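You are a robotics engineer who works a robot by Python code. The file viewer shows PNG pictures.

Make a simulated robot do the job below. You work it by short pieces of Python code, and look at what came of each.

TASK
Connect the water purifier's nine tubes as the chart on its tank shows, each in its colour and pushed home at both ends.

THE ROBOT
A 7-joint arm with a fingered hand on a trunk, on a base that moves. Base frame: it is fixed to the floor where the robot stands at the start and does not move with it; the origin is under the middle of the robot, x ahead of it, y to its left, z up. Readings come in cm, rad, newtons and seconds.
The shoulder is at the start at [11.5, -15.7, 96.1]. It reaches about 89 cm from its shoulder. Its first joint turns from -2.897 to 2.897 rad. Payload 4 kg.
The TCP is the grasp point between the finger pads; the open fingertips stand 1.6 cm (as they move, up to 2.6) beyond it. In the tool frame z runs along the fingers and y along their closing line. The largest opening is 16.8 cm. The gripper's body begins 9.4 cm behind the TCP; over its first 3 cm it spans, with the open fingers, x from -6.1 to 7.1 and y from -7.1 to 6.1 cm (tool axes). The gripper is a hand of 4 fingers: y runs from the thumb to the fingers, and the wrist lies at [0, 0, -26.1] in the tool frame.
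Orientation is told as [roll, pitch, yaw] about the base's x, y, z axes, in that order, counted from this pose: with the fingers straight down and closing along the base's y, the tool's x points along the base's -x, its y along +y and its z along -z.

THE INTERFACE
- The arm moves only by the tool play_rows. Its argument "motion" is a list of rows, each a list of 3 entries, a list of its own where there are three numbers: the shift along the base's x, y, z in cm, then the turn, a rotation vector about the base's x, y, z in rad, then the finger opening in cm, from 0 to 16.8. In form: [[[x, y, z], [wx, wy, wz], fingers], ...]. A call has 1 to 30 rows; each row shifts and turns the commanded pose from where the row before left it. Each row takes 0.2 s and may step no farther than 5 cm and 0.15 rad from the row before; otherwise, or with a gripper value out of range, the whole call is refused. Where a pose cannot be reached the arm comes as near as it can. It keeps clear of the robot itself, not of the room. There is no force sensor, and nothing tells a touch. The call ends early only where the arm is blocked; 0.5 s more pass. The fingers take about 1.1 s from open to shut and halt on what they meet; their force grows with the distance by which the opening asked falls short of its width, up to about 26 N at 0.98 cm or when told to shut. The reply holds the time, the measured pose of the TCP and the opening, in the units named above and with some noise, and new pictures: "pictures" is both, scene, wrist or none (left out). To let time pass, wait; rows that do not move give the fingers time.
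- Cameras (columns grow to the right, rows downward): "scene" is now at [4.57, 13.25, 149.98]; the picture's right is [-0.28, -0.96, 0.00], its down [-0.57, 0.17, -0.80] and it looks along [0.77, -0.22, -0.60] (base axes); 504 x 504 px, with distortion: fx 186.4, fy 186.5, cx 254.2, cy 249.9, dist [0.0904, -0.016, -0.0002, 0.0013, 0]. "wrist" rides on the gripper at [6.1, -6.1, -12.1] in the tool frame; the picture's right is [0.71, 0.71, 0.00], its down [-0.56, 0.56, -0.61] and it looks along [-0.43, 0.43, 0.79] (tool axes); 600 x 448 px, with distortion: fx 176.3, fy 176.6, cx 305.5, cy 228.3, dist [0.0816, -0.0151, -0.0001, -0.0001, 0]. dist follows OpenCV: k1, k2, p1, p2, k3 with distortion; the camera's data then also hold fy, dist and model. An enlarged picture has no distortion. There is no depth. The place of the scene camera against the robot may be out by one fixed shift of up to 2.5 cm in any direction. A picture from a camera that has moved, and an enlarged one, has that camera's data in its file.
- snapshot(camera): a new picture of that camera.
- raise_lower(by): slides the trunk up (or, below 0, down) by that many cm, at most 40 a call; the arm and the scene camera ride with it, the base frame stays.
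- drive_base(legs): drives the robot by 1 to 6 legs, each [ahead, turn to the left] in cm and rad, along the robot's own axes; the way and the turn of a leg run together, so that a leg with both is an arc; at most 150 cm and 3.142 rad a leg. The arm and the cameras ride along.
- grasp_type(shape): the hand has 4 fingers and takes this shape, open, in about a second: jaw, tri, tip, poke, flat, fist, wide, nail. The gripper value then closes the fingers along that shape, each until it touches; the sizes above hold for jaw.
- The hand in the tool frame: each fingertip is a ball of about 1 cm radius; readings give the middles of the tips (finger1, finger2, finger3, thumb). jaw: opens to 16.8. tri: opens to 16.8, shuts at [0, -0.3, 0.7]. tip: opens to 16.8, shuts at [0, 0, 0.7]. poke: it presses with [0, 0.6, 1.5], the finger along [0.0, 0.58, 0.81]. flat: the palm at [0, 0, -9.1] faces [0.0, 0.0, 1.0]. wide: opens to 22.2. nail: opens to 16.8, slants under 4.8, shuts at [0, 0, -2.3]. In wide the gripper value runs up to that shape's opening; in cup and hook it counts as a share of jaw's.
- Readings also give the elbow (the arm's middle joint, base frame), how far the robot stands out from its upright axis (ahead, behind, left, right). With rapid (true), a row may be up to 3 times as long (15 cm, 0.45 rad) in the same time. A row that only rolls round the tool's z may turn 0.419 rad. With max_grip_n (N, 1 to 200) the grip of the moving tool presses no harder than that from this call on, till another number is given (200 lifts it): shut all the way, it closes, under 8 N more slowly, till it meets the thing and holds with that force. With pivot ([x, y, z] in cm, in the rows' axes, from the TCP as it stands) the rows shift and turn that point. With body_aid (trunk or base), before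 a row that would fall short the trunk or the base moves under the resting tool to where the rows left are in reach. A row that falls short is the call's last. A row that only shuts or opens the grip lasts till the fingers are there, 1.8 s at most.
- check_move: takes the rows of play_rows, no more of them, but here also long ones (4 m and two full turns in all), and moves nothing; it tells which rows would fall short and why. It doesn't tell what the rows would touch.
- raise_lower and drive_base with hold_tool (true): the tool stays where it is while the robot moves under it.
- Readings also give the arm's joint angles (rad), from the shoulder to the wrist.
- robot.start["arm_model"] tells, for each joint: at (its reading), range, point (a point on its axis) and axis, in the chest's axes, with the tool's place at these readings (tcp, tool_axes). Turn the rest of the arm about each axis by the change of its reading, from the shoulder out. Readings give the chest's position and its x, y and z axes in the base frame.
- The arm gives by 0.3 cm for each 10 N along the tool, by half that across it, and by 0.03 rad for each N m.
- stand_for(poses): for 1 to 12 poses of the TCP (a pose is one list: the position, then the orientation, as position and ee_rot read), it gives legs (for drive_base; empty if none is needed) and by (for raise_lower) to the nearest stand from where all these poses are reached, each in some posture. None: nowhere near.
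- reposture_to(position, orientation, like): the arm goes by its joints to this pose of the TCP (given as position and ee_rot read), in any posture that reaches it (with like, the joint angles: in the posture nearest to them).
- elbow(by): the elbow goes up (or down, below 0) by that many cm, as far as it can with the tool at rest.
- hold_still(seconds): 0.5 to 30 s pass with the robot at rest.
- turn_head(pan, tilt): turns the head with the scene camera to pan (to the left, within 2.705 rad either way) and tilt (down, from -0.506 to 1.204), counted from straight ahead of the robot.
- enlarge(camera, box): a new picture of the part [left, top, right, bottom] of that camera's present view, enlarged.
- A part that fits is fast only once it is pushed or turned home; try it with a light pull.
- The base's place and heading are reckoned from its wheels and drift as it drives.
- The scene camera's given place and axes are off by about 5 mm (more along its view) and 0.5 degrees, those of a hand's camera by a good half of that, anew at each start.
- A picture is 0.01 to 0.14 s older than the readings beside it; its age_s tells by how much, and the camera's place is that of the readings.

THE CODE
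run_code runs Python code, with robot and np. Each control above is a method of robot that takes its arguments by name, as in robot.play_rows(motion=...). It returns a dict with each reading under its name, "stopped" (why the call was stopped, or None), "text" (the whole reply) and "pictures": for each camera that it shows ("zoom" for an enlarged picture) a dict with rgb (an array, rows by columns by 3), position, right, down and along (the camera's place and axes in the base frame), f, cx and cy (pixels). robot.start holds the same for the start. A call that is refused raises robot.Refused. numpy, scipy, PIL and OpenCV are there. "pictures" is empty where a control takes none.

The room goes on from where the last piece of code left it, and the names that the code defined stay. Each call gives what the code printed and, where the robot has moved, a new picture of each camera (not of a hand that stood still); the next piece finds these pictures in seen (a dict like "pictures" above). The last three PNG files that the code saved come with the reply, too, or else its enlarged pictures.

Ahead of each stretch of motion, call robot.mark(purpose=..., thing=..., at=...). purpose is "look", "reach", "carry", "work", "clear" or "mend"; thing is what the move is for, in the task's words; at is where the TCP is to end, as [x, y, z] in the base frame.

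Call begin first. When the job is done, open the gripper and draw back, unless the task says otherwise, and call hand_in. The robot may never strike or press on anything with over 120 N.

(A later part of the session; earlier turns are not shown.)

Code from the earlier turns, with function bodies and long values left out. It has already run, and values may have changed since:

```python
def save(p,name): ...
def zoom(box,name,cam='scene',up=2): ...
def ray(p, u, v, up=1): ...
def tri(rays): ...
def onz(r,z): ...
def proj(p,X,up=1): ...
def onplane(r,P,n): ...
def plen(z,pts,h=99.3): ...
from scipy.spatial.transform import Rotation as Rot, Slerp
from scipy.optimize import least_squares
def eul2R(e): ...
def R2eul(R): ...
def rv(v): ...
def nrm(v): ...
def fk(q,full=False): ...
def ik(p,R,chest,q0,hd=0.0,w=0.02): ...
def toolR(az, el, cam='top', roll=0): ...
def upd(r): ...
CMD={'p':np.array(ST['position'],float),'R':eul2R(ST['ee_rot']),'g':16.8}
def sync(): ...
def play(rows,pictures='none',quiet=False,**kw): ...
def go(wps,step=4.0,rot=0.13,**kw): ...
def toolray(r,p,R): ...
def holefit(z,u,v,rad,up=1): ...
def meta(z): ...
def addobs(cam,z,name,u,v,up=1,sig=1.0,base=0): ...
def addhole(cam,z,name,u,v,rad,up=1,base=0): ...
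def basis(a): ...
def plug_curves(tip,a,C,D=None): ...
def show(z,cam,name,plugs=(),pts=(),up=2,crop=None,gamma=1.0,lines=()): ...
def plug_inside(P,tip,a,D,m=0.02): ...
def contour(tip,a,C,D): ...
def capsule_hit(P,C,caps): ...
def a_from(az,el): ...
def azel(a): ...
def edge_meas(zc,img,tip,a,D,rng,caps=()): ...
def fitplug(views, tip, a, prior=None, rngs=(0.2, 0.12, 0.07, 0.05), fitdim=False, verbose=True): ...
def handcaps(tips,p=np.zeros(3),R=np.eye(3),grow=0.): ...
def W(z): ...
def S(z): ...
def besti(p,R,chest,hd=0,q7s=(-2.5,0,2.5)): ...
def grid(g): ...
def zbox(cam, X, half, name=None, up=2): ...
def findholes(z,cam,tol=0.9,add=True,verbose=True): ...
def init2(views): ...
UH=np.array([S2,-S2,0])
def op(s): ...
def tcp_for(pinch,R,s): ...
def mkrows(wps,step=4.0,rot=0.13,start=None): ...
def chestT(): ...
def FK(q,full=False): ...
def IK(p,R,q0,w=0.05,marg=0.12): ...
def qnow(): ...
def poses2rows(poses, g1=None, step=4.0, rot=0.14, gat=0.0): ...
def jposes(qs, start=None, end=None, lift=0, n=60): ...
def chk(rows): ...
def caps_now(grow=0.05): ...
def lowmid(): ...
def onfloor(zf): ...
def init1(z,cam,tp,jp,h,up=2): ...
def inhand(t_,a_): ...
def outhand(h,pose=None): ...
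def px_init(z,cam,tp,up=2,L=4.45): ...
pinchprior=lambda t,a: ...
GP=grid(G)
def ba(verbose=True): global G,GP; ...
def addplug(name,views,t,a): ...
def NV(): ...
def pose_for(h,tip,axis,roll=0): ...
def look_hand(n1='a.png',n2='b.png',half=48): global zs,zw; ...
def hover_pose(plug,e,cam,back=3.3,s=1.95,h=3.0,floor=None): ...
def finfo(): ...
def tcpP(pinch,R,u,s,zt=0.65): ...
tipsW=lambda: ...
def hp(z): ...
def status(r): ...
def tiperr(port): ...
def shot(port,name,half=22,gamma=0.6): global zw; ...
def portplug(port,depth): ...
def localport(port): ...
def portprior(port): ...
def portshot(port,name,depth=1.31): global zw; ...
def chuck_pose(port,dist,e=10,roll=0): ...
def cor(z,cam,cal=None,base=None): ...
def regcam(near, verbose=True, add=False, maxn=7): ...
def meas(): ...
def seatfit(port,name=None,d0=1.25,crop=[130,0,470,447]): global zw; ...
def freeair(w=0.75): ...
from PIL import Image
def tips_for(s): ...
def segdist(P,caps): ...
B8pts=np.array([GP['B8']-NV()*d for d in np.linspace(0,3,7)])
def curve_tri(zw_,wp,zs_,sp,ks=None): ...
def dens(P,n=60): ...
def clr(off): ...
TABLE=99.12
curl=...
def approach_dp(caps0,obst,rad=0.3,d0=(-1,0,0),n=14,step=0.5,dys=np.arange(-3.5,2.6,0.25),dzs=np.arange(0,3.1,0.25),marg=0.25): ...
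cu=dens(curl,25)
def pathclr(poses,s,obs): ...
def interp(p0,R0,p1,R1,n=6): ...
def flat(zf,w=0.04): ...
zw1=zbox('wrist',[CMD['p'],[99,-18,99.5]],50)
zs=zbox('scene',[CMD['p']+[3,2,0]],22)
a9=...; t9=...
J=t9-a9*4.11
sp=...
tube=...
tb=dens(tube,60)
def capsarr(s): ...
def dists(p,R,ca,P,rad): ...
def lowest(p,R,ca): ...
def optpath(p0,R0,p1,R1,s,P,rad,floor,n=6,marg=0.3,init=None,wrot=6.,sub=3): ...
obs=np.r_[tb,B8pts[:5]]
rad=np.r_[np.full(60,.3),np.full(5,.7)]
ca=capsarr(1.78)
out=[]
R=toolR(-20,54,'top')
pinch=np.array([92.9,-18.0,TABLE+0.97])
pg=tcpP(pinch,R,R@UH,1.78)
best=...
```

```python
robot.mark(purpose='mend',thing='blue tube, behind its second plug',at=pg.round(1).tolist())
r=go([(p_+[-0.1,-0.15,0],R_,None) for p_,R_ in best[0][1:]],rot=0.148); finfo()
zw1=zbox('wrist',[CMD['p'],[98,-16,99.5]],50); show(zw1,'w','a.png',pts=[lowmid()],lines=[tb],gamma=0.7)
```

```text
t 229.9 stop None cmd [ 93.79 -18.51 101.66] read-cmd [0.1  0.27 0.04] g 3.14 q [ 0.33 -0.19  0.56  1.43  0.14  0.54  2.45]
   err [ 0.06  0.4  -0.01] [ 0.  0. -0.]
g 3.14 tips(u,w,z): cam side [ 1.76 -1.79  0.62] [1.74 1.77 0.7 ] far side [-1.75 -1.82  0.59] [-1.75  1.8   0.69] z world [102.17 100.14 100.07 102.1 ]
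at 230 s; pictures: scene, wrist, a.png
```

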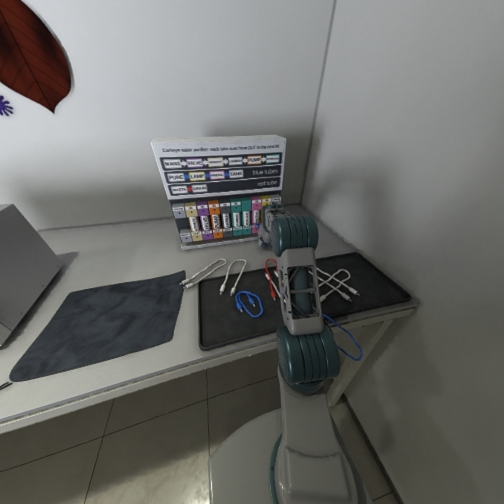

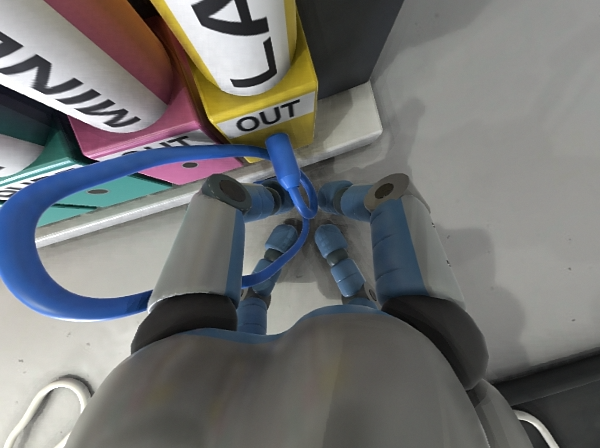

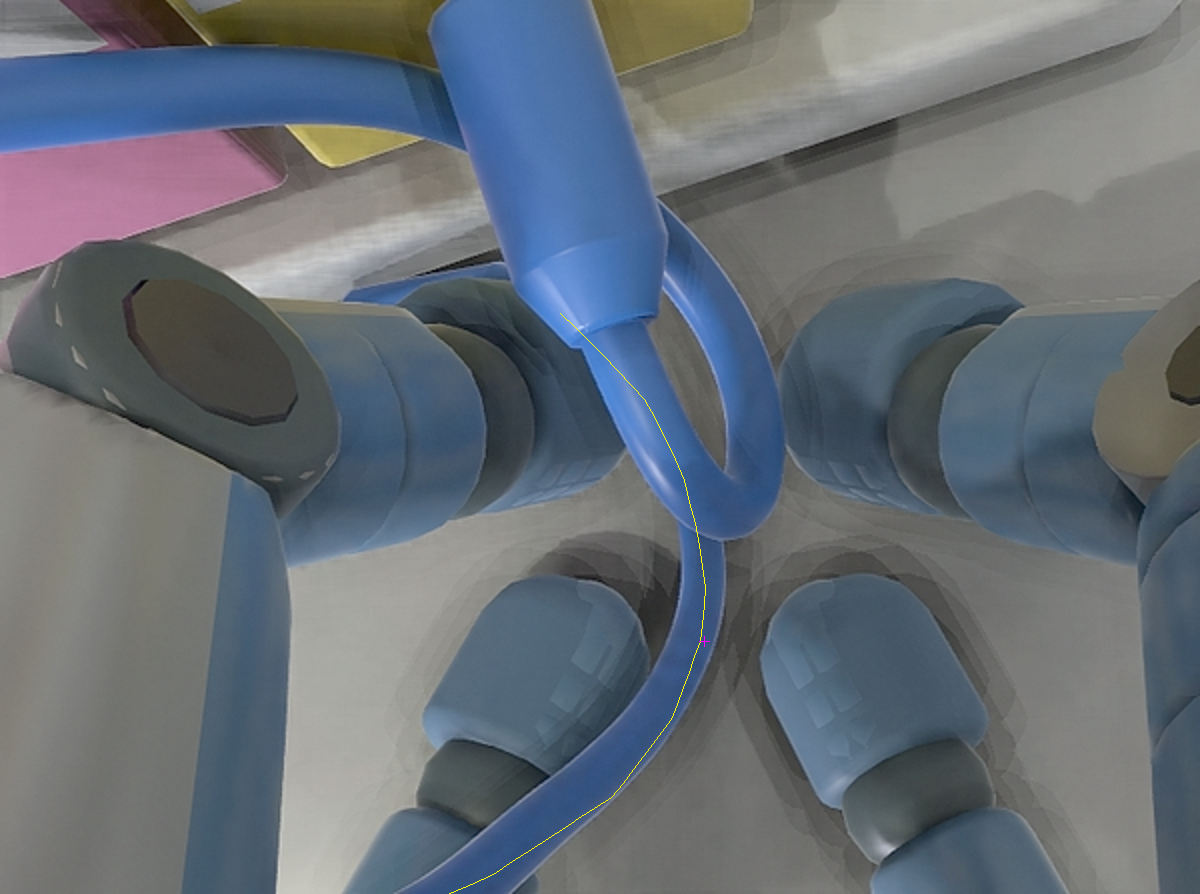

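```python
p0=CMD['p'].copy()
r=go([(p0+[-0.15,0.05,-0.1],None,2.1),(p0+[-0.35,0.1,-0.25],None,1.1),(p0+[-0.55,0.15,-0.4],None,0.0),(None,None,0.0)],max_grip_n=12); finfo()
robot.mark(purpose='mend',thing='blue tube, second plug',at=[90.5,-25.5,106.3])
r=go([([89.3,-18.8,101.9],None,None,1.5),([88.5,-22.5,104.5],None,None,1.9),([90.5,-25.5,106.3],None,None,1.6)]); finfo()
zw1=zbox('wrist',[CMD['p'],CMD['p']+[5,1,-6]],50); show(zw1,'w','a.png',[],pts=[lowmid()],gamma=0.7)
zs=zbox('scene',[CMD['p']+[3,1,-2]],22); show(zs,'s','b.png',gamma=0.8)
```

```text
t 231.1 stop None cmd [ 93.24 -18.36 101.26] read-cmd [0.1  0.21 0.22] g 0.02 q [ 0.34 -0.19  0.54  1.47  0.14  0.52  2.46]
   err [0.05 0.25 0.17] [-0.  0. -0.]
g 0.02 tips(u,w,z): cam side [ 0.81 -0.8   0.84] [0.67 0.77 0.76] far side [-1.01 -1.    0.8 ] [-0.93  1.03  0.92] z world [101.21 100.17 100.12 101.19]
t 233.5 stop None cmd [ 90.5 -25.5 106.3] read-cmd [ 0.04  0.14 -0.13] g 0.02 q [ 0.47 -0.18  0.46  1.41  0.05  0.65  2.38]
   err [ 0.2   0.2  -0.07] [ 0.  0. -0.]
g 0.02 tips(u,w,z): cam side [ 0.7  -0.67  0.89] [0.6  0.63 0.9 ] far side [-0.85 -0.89  0.72] [-0.86  0.84  0.9 ] z world [105.93 105.16 105.01 105.86]
at 235 s; pictures: scene, wrist, a.png, b.png
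```

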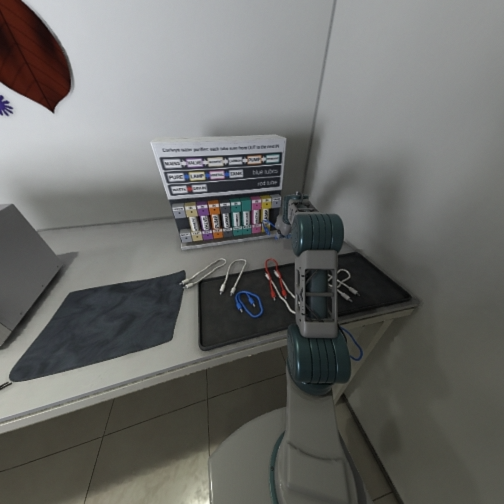

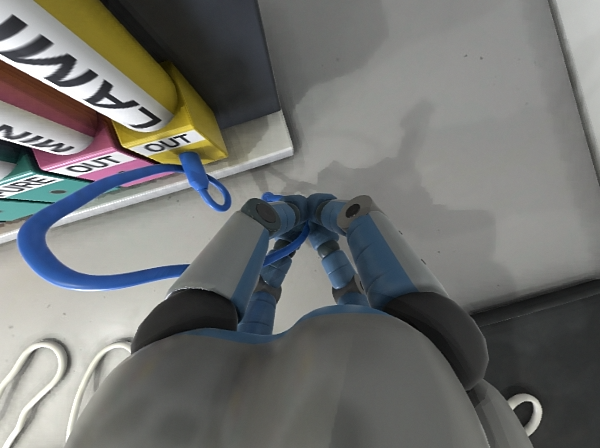

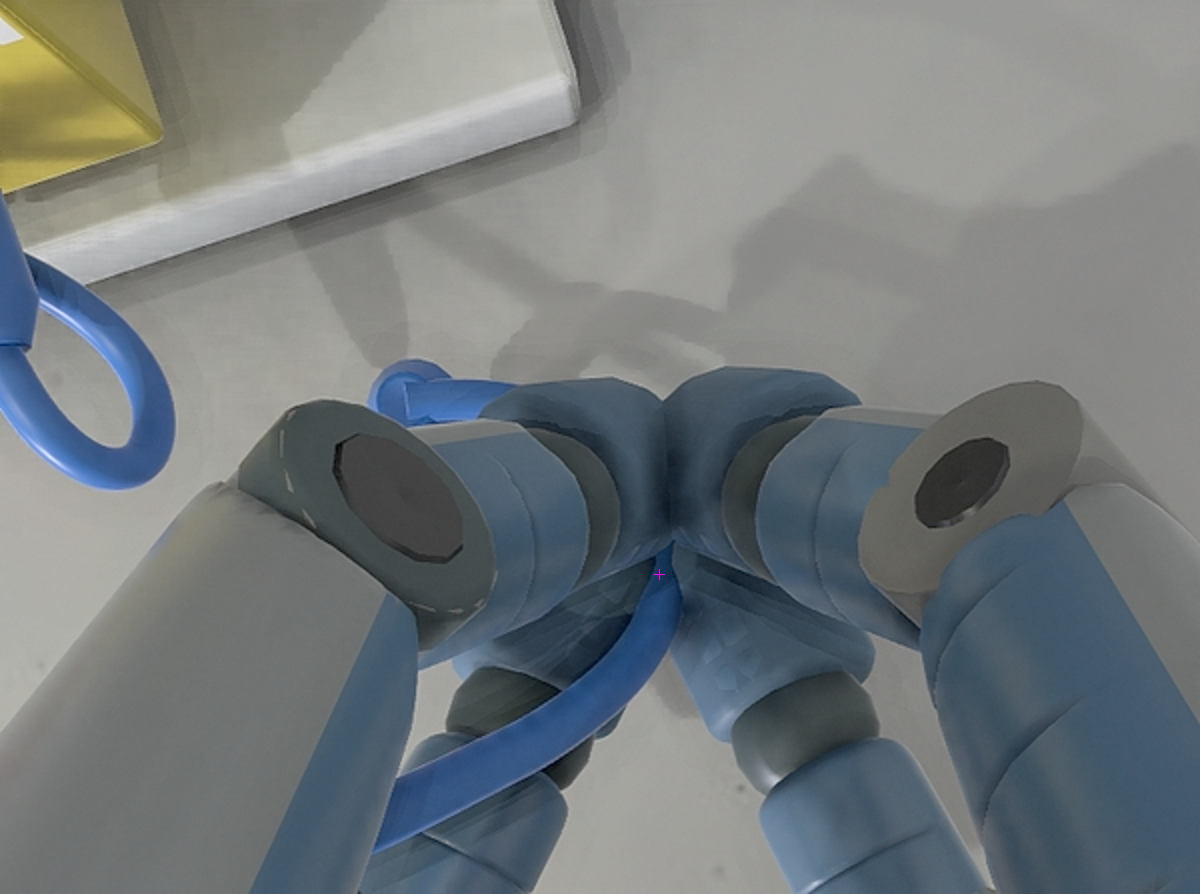

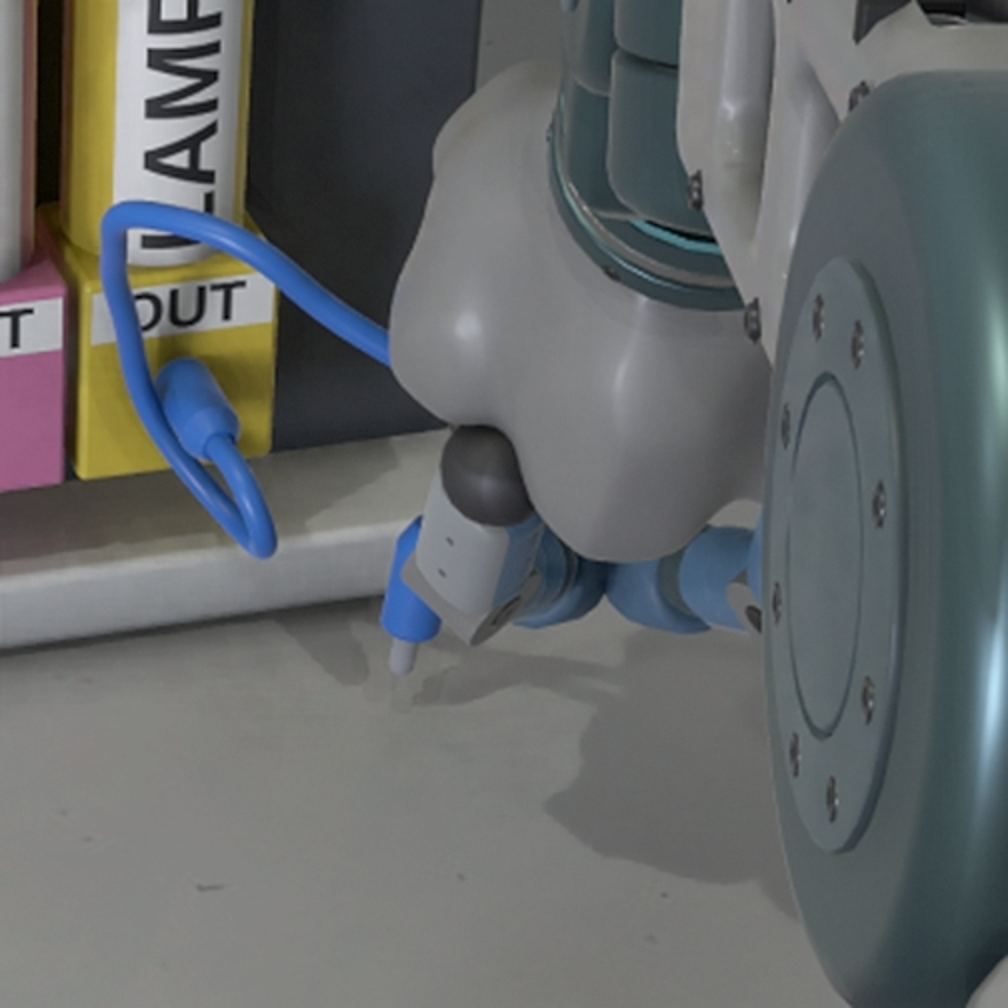

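```python
import inspect, time
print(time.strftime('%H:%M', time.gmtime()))
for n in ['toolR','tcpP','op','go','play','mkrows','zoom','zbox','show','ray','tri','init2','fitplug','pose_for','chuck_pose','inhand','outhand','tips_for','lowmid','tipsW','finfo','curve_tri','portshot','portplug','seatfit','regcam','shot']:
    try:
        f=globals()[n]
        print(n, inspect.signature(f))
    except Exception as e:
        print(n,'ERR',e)
status()
r=robot.snapshot(camera='scene'); r2=robot.snapshot(camera='wrist')
from PIL import Image
Image.fromarray(r['pictures']['scene']['rgb']).resize((1008,1008),Image.LANCZOS).save('s.png')
Image.fromarray(r2['pictures']['wrist']['rgb']).resize((1200,896),Image.LANCZOS).save('w.png')
```

```text
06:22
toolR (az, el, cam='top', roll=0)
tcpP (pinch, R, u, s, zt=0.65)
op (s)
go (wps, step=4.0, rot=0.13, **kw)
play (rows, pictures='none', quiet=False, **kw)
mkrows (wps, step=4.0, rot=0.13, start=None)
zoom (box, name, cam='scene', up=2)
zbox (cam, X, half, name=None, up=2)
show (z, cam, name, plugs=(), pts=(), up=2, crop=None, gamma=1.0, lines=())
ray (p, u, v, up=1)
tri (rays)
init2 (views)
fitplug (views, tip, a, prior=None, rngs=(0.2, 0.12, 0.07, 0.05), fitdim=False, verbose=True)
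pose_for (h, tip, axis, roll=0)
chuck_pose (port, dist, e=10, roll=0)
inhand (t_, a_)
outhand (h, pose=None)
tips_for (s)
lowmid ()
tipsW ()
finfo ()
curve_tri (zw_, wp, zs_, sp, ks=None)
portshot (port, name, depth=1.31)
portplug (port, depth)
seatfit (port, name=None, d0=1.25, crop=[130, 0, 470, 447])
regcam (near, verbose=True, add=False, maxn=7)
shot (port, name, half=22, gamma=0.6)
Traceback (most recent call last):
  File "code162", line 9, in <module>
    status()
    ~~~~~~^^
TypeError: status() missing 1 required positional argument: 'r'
at 235 s; pictures: none, as the robot has not moved
```

```python
r=robot.snapshot(camera='scene'); r2=robot.snapshot(camera='wrist')
from PIL import Image
Image.fromarray(r['pictures']['scene']['rgb']).resize((1008,1008),Image.LANCZOS).save('s.png')
Image.fromarray(r2['pictures']['wrist']['rgb']).resize((1200,896),Image.LANCZOS).save('w.png')
print(r['text'][:1500])
print(CMD)
```

```text
taken
{'p': array([ 90.5, -25.5, 106.3]), 'R': array([[ 0.3 , -0.78,  0.55],
       [-0.86, -0.47, -0.2 ],
       [ 0.42, -0.42, -0.81]]), 'g': 0.0}
at 237 s; pictures: s.png, w.png
```

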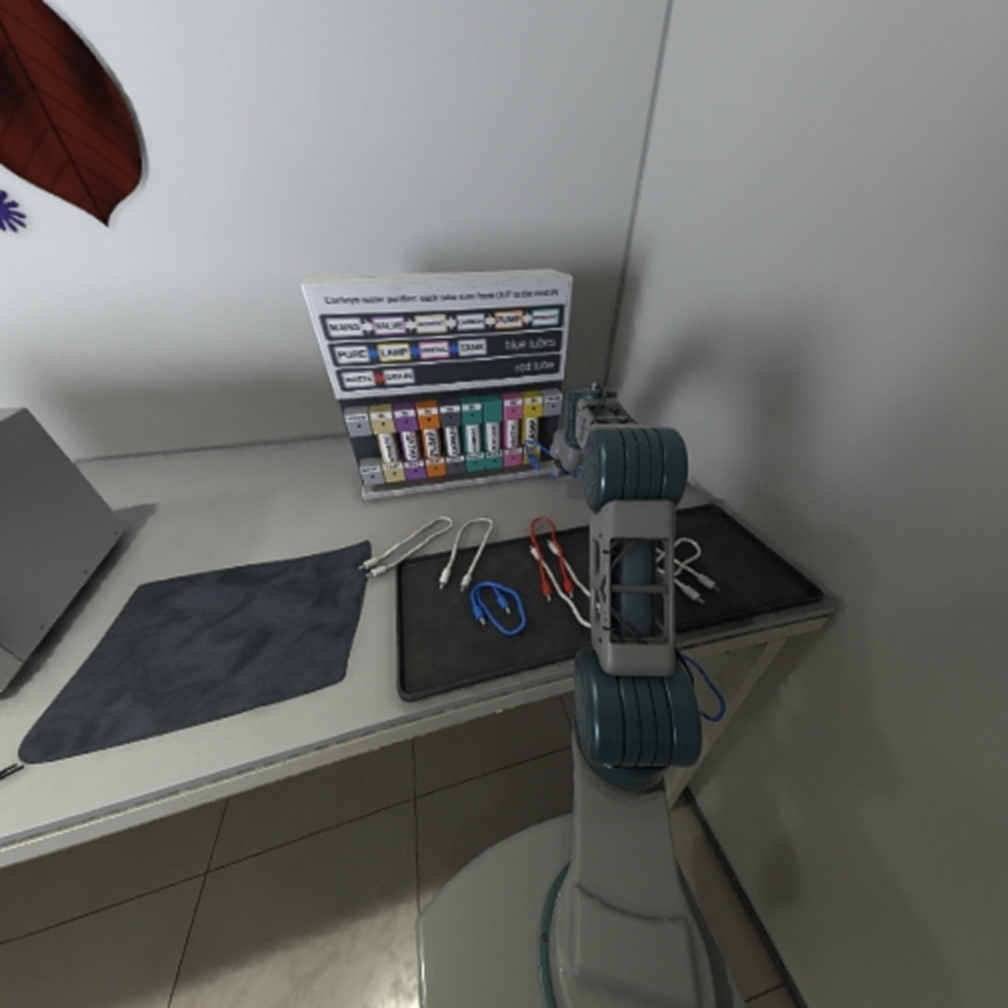

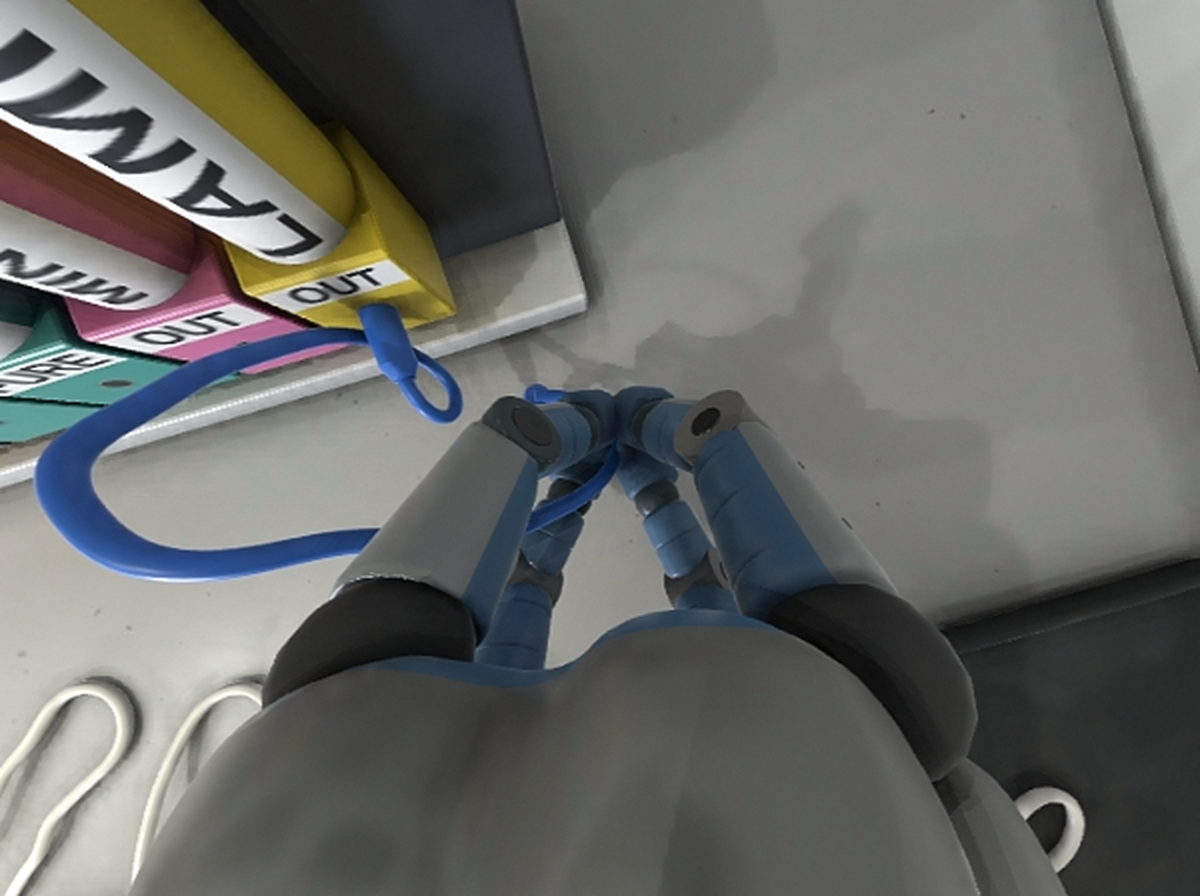

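```python
zw1=zbox('wrist',[[95,-23.5,104.3],[95,-23.5,100],[90,-25,105]],30,'zw.png')
zs=zbox('scene',[[95,-23.5,104.3],[95,-23.5,100],[90,-25,105]],22,'zs.png')
finfo(); print(lowmid())
```

```text
g 0.02 tips(u,w,z): cam side [ 0.7  -0.67  0.89] [0.6  0.63 0.9 ] far side [-0.85 -0.89  0.72] [-0.86  0.84  0.9 ] z world [105.93 105.16 105.01 105.87]
[ 90.5  -25.22 105.08]
at 240 s; pictures: zw.png, zs.png
```

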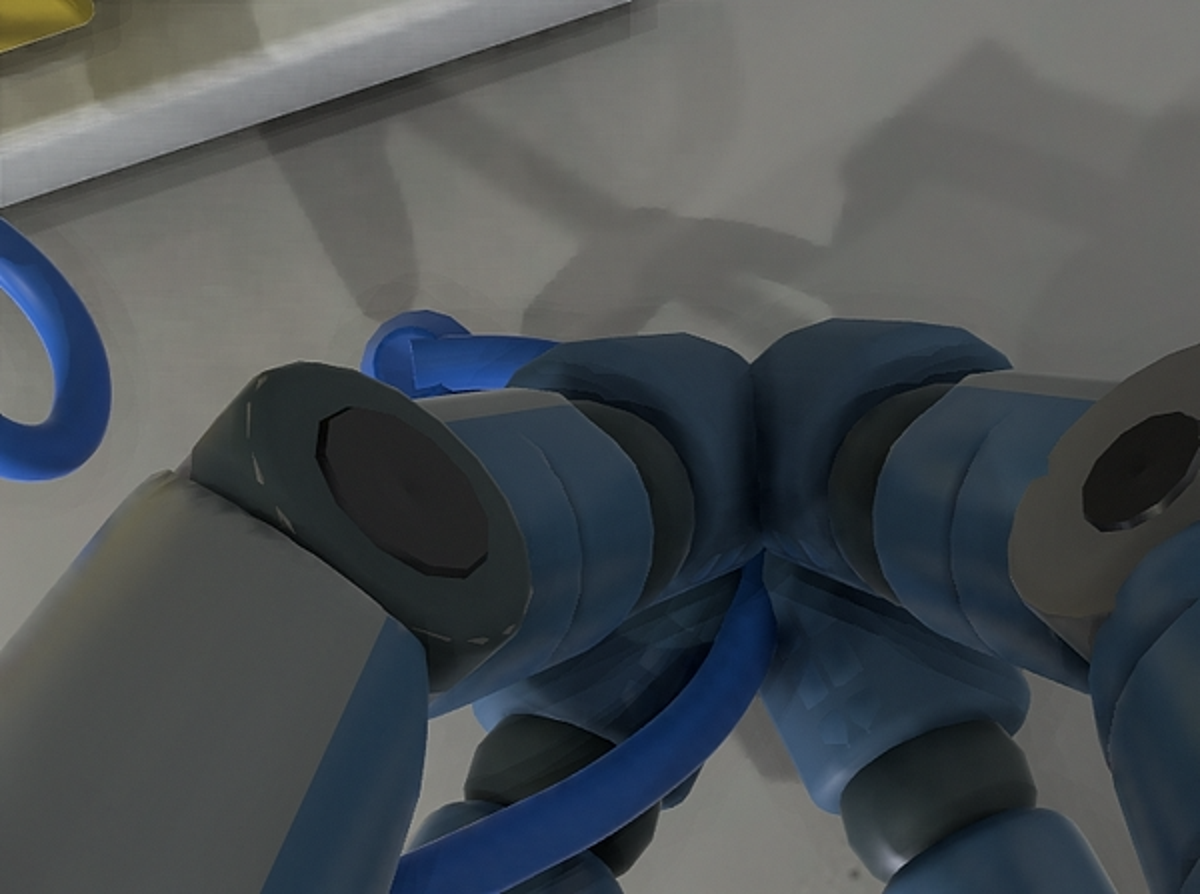

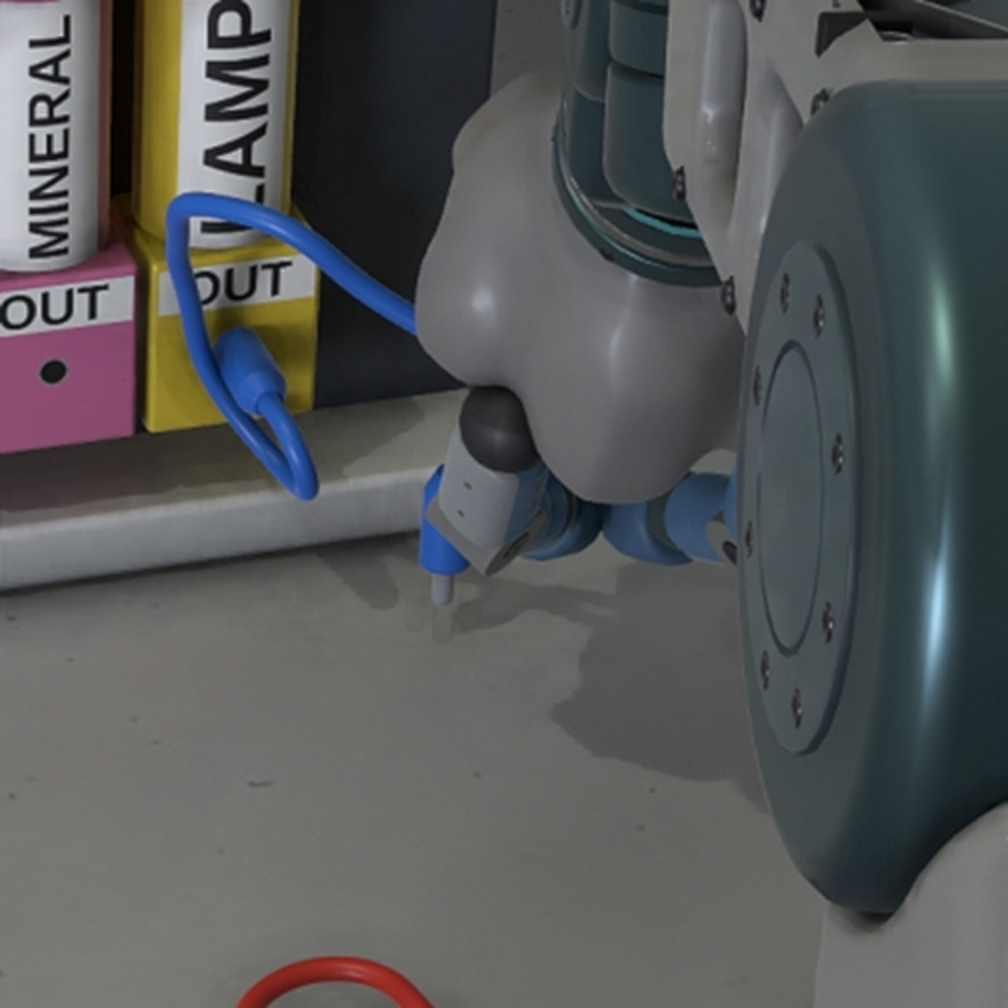

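```python
rj=ray(W(zw1),412,364,2); rt=ray(S(zs),442,603,2)
J,e=tri([rj,(rt[0]+[0,0,4.11],rt[1])]); print(J,e,'tip',J-[0,0,4.11])
# lever from the lower tips
print('J-lowmid',J-lowmid(), 'J-cmd',J-CMD['p'])
print('tube pt',[onz(ray(W(zw1),*p_,2),z_) for p_,z_ in [((480,362),J[2]+.1),((545,365),J[2]+.3)]])
print(curl, B8pts if 'B8pts' in globals() else None)
print(GP['B8'],GP['T7'],NV())
print([onz(ray(W(zw1),*p_,2),TABLE) for p_ in [(630,2),(300,112),(0,208)]])
```

```text
[ 94.05 -22.71 104.29] [0.1, 0.1] tip [ 94.05 -22.71 100.18]
J-lowmid [ 3.54  2.51 -0.8 ] J-cmd [ 3.55  2.79 -2.01]
tube pt [array([ 93.85, -23.34, 104.39]), array([ 93.54, -24.01, 104.59])]
[[ 96.05 -18.27 106.1 ]
 [ 94.84 -18.61 105.9 ]
 [ 94.2  -19.2  105.2 ]
 [ 95.   -19.85 104.3 ]
 [ 96.46 -19.81 103.83]
 [ 97.78 -19.03 103.96]
 [ 98.2  -18.1  104.5 ]
 [ 98.3  -15.   105.8 ]] [[ 98.8  -18.32 106.16]
 [ 98.3  -18.3  106.16]
 [ 97.8  -18.28 106.16]
 [ 97.3  -18.27 106.16]
 [ 96.8  -18.25 106.16]
 [ 96.3  -18.23 106.16]
 [ 95.8  -18.21 106.16]]
[ 98.8  -18.32 106.16] [ 98.99 -13.32 119.16] [ 1.   -0.04  0.  ]
[array([ 98.91, -26.52,  99.12]), array([ 99.06, -21.56,  99.12]), array([ 99.26, -17.05,  99.12])]
at 242 s; pictures: none, as the robot has not moved
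```

```python
off=CMD['p']-J; R0=CMD['R'].copy()
tip0=np.array([97.9,-25.3,TABLE]); a=a_from(np.radians(5),0)
wps=[(tip0+[0,0,4.11+0.6]+off,None,None,2.0),(tip0+[0,0,4.11+0.25]+off,None,None),(tip0+[0,0,4.11-0.1]+off,None,None)]
for th in np.radians([15,32,50,66,80]):
    wps.append((tip0-a*4.11*np.sin(th)+[0,0,4.11*np.cos(th)+0.275*np.sin(th)-0.35]+off,None,None))
print([w[0].round(2).tolist() for w in wps])
robot.mark(purpose='mend',thing='blue tube: lay its second plug pointing at the purifier',at=[float(x) for x in wps[-1][0]])
r=go(wps)
zw1=zbox('wrist',[[98,-25,99.8],[93,-25.5,100],[90,-28,100]],35,'zw.png')
zs=zbox('scene',[[98,-25,99.8],[93,-25.5,100],[90,-28,100]],20,'zs.png')
finfo()
```

```text
[[94.35, -28.09, 105.84], [94.35, -28.09, 105.49], [94.35, -28.09, 105.14], [93.29, -28.19, 104.82], [92.18, -28.28, 104.41], [91.22, -28.37, 103.64], [90.61, -28.42, 102.71], [90.32, -28.45, 101.77]]
t 244.4 stop None cmd [ 90.32 -28.45 101.77] read-cmd [0.03 0.25 0.1 ] g 0.02 q [ 0.5  -0.15  0.53  1.46  0.    0.53  2.36]
   err [0.13 0.32 0.07] [ 0.  0. -0.]
g 0.02 tips(u,w,z): cam side [ 0.7  -0.67  0.89] [0.6  0.63 0.9 ] far side [-0.85 -0.89  0.72] [-0.86  0.84  0.9 ] z world [101.54 100.77 100.62 101.47]
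at 246 s; pictures: scene, wrist, zw.png, zs.png
```

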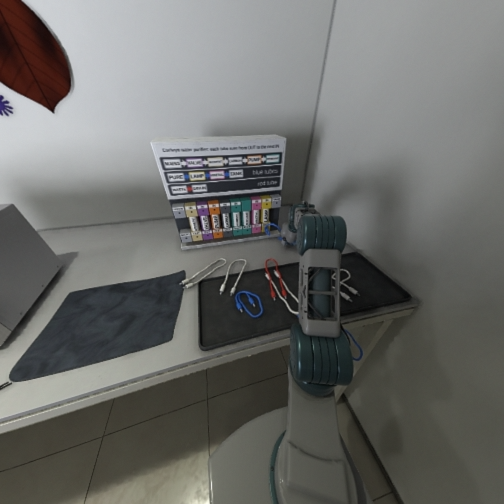

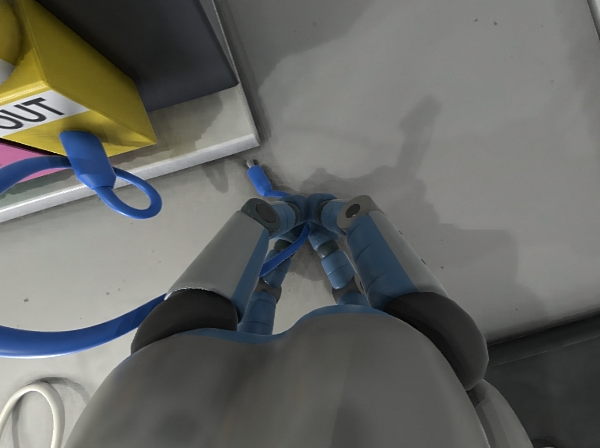

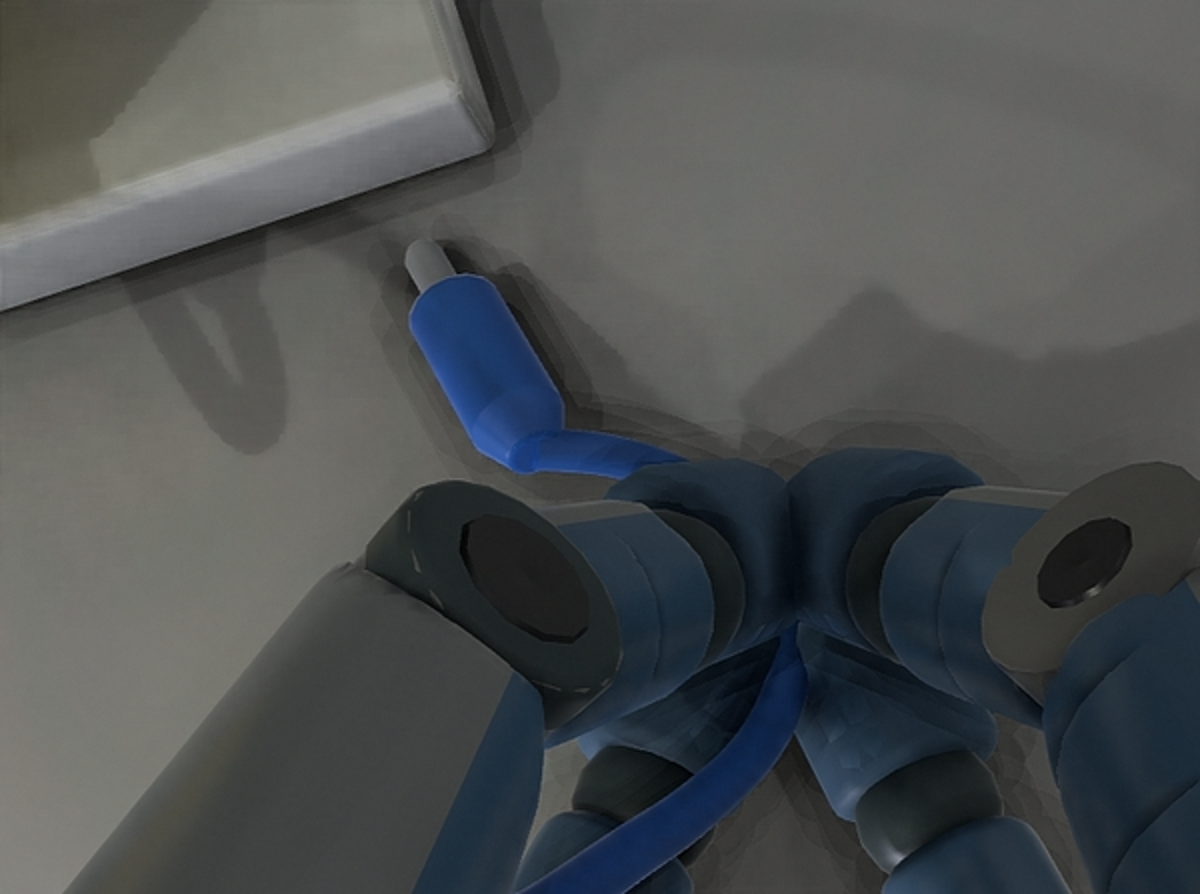

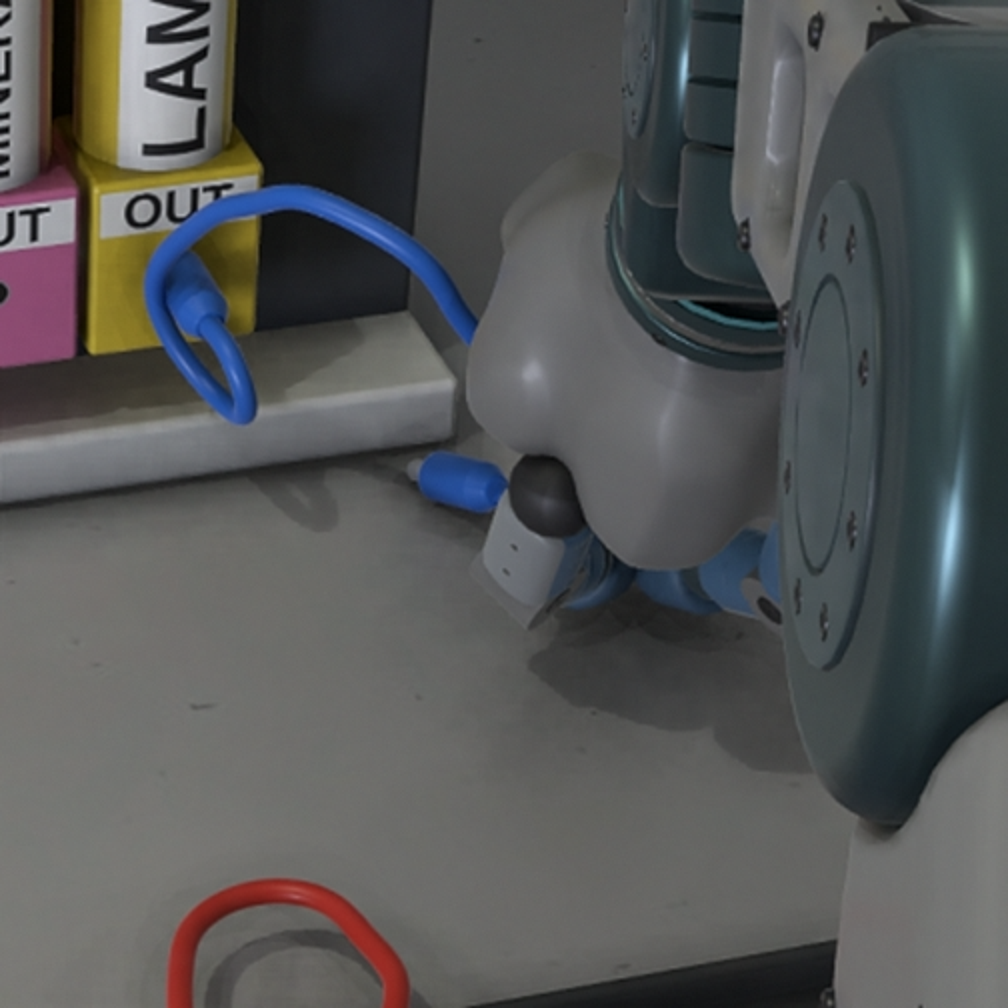

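```python
t,a=init2([(zw1,'w',(420,252),(522,455)),(zs,'s',(412,470),(505,490))])
t,a=fitplug([(zw1,'w',caps_now(0.1)),(zs,'s',caps_now(0.1))],t,a)
J=t-a*4.11; print('J',J,'lowmid',lowmid())
show(zw1,'w','zw.png',[(t,a)],gamma=0.7)
print([onz(ray(W(zw1),*p_,2),TABLE) for p_ in [(490,150),(300,215),(0,311)]])
```

```text
init (array([ 97.67, -25.08,  99.27]), [0.12, 0.12]) (array([ 93.83, -25.88, 100.93]), [0.31, 0.31]) 4.26
fit tip [ 97.78 -25.    99.31] az,el [ 11.8 -20.2] n [65, 57] med 0.64 sd [0.01 0.01 0.02] [0.25 0.58] {}
J [ 94.   -25.79 100.73] lowmid [ 90.24 -28.07 100.69]
[array([ 98.88, -26.49,  99.12]), array([ 98.96, -23.45,  99.12]), array([ 99.17, -18.68,  99.12])]
at 248 s; pictures: zw.png
```

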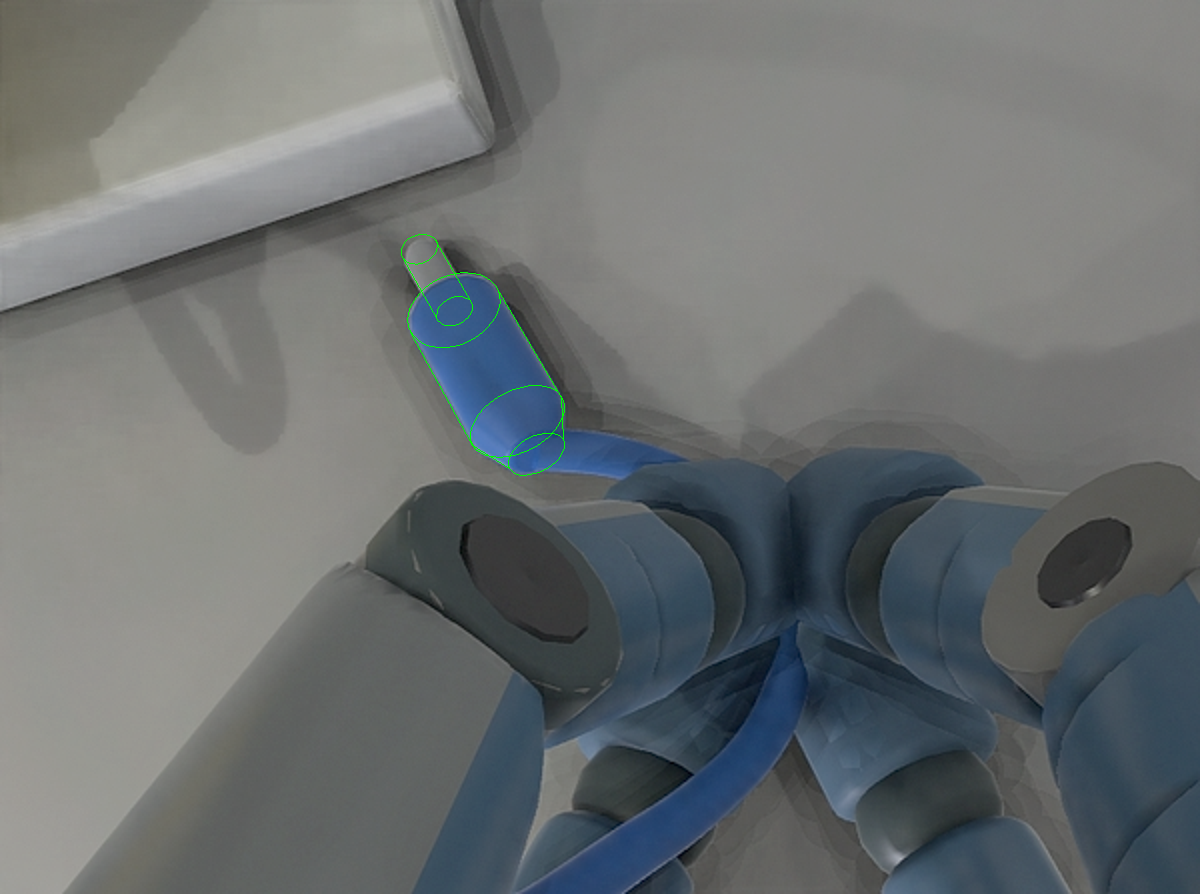

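```python
ah=a_from(np.radians(8),0)
p1=CMD['p']+ah*1.3+[0,0,-0.58]
robot.mark(purpose='mend',thing='blue tube: brace its second plug on the base plate',at=[float(x) for x in p1])
r=go([(p1,None,None,0.7)])
def look(pts,hw=35,hs=20,gam=0.7):
    global zw1,zs
    zw1=zbox('wrist',pts,hw); zs=zbox('scene',pts,hs); show(zw1,'w','zw.png',gamma=gam); show(zs,'s','zs.png',gamma=gam)
look([[98,-25,99.8],[93,-25.5,100],[90,-28,100]])
finfo()
```

```text
t 249.5 stop None cmd [ 91.61 -28.27 101.19] read-cmd [0.1  0.25 0.11] g 0.02 q [ 0.48 -0.15  0.58  1.39  0.01  0.54  2.37]
   err [0.2  0.33 0.07] [ 0.  0. -0.]
g 0.02 tips(u,w,z): cam side [ 0.7  -0.67  0.89] [0.6  0.63 0.9 ] far side [-0.85 -0.89  0.72] [-0.86  0.84  0.9 ] z world [100.95 100.18 100.03 100.89]
at 251 s; pictures: scene, wrist, zw.png, zs.png
```

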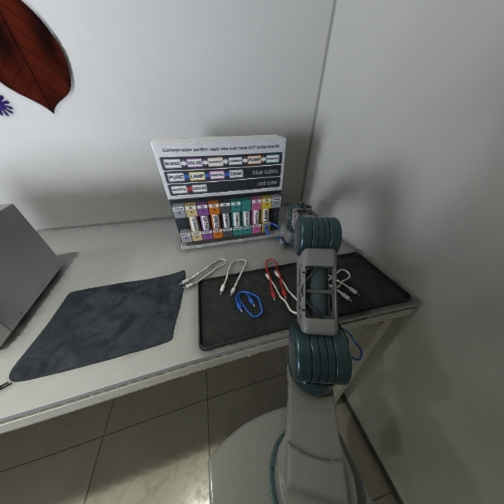

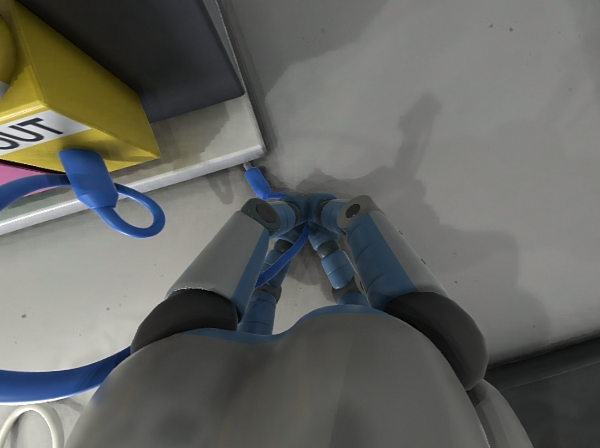

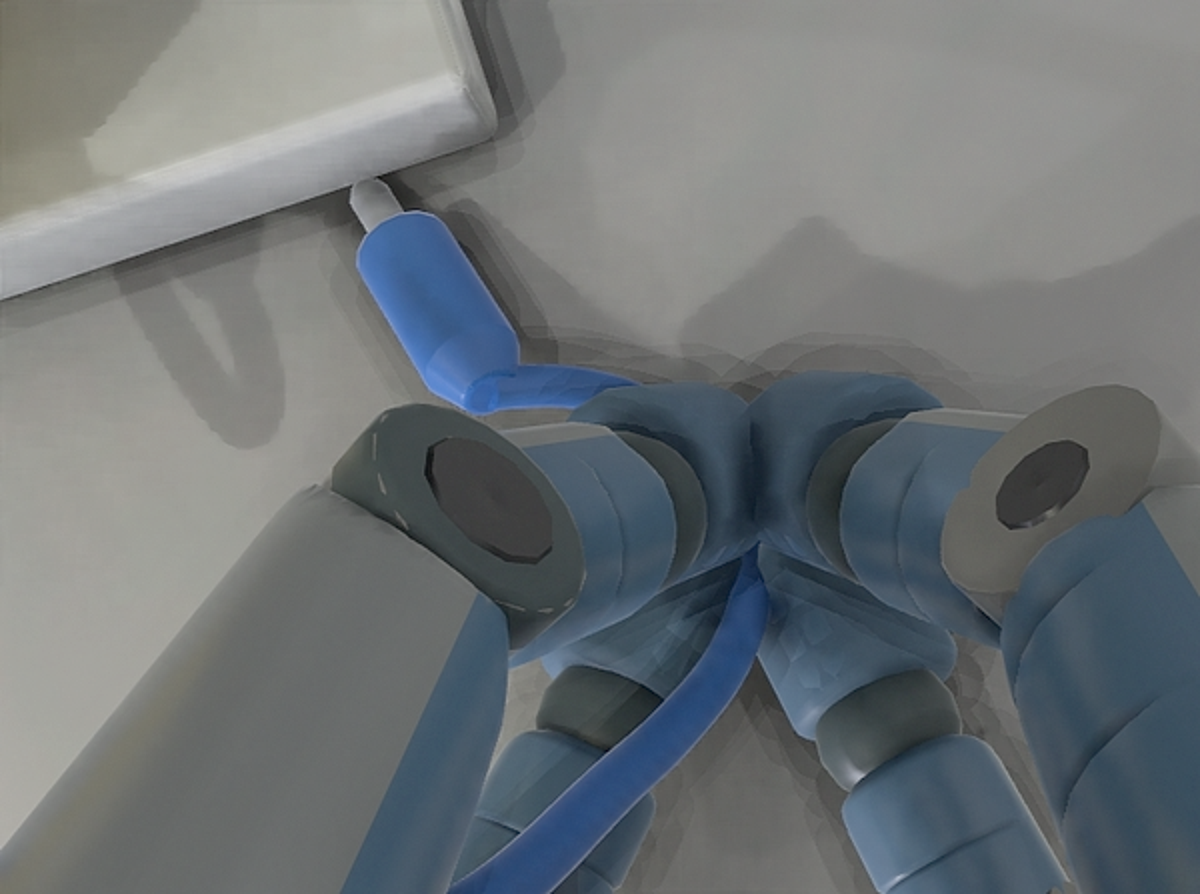

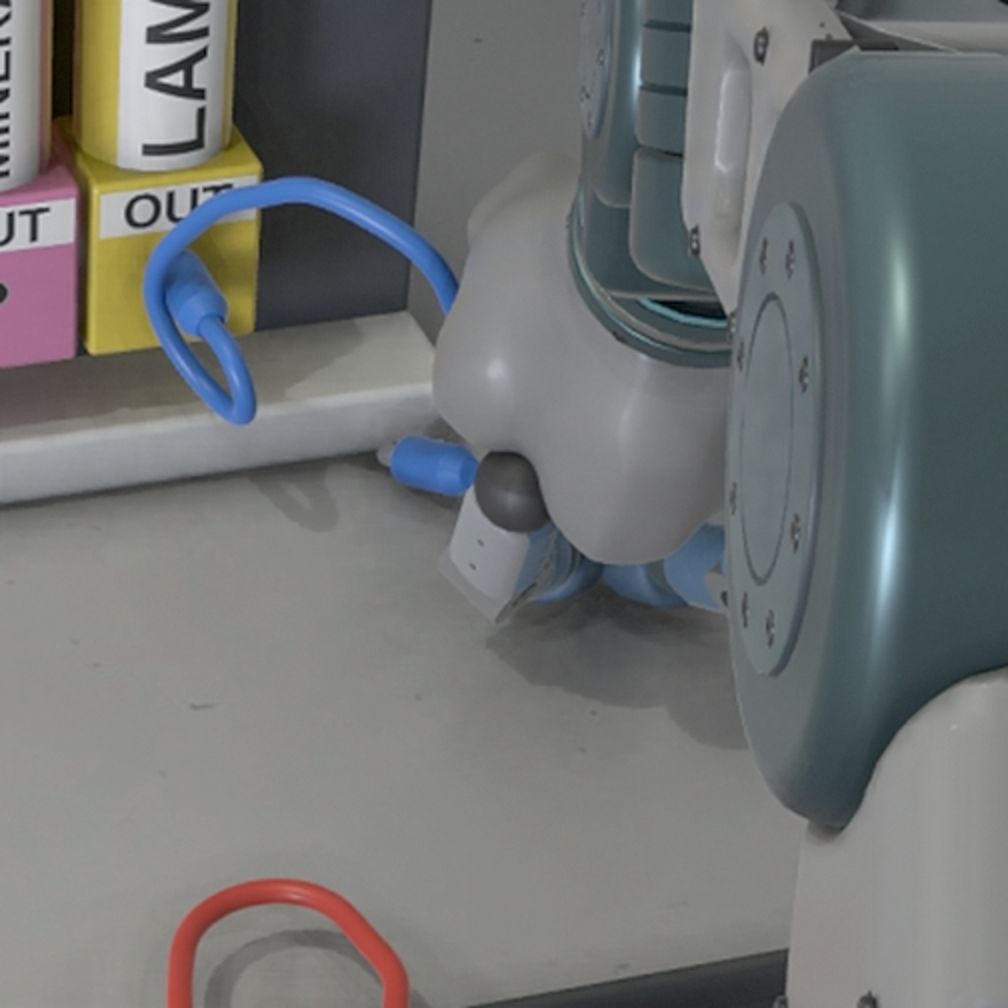

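```python
t,a=fitplug([(zw1,'w',caps_now(0.1)),(zs,'s',caps_now(0.1))],t+ah*1.15,a_from(np.radians(12),np.radians(-15)))
print('J',t-a*4.11)
lm=lowmid(); OFFS=meas()[0]-CMD['p']; print(lm,OFFS)
def pp(pinch,az,e,s,g=None,roll=0):
    R=toolR(az,e,'top',roll); return tcpP(np.array(pinch,float),R,R@UH,s)-OFFS,R,(op(s) if g is None else g)
lft=np.array([np.sin(np.radians(20)),np.cos(np.radians(20)),0])
w=pp(lm-lft*0.3,-20,54,1.25); print(w[0]-CMD['p'],w[2])
d=w[0]-CMD['p']
rows=[[(d*0.2).tolist(),[0,0,0],0.7],[(d*0.4).tolist(),[0,0,0],1.15],[(d*0.4).tolist(),[0,0,0],1.6]]
robot.mark(purpose='mend',thing='blue tube: slide the fingers along it to its second plug',at=[float(x) for x in w[0]])
r=play(rows)
look([[98,-25,99.8],[93,-25.5,100],[90,-28,100]])
finfo(); print(lowmid())
```

```text
fit tip [ 98.83 -24.81  99.11] az,el [  8.6 -23.5] n [49, 55] med 0.88 sd [0.01 0.02 0.02] [0.4  0.45] {}
J [ 95.1  -25.37 100.75]
[ 91.61 -27.87 100.1 ] [0.21 0.34 0.07]
[ 0.28 -0.44  0.1 ] 1.6155339059327378
t 255.2 stop None cmd [ 91.89 -28.71 101.29] read-cmd [0.16 0.18 0.14] g 1.75 q [ 0.48 -0.14  0.6   1.36  0.    0.55  2.36]
   err [0.12 0.26 0.1 ] [ 0.  0. -0.]
g 1.75 tips(u,w,z): cam side [ 1.21 -1.2   0.71] [1.24 1.36 0.74] far side [-1.26 -1.32  0.63] [-1.24  1.23  0.55] z world [101.53 100.15 100.23 101.53]
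[ 91.34 -28.24 100.19]
at 256 s; pictures: scene, wrist, zw.png, zs.png
```

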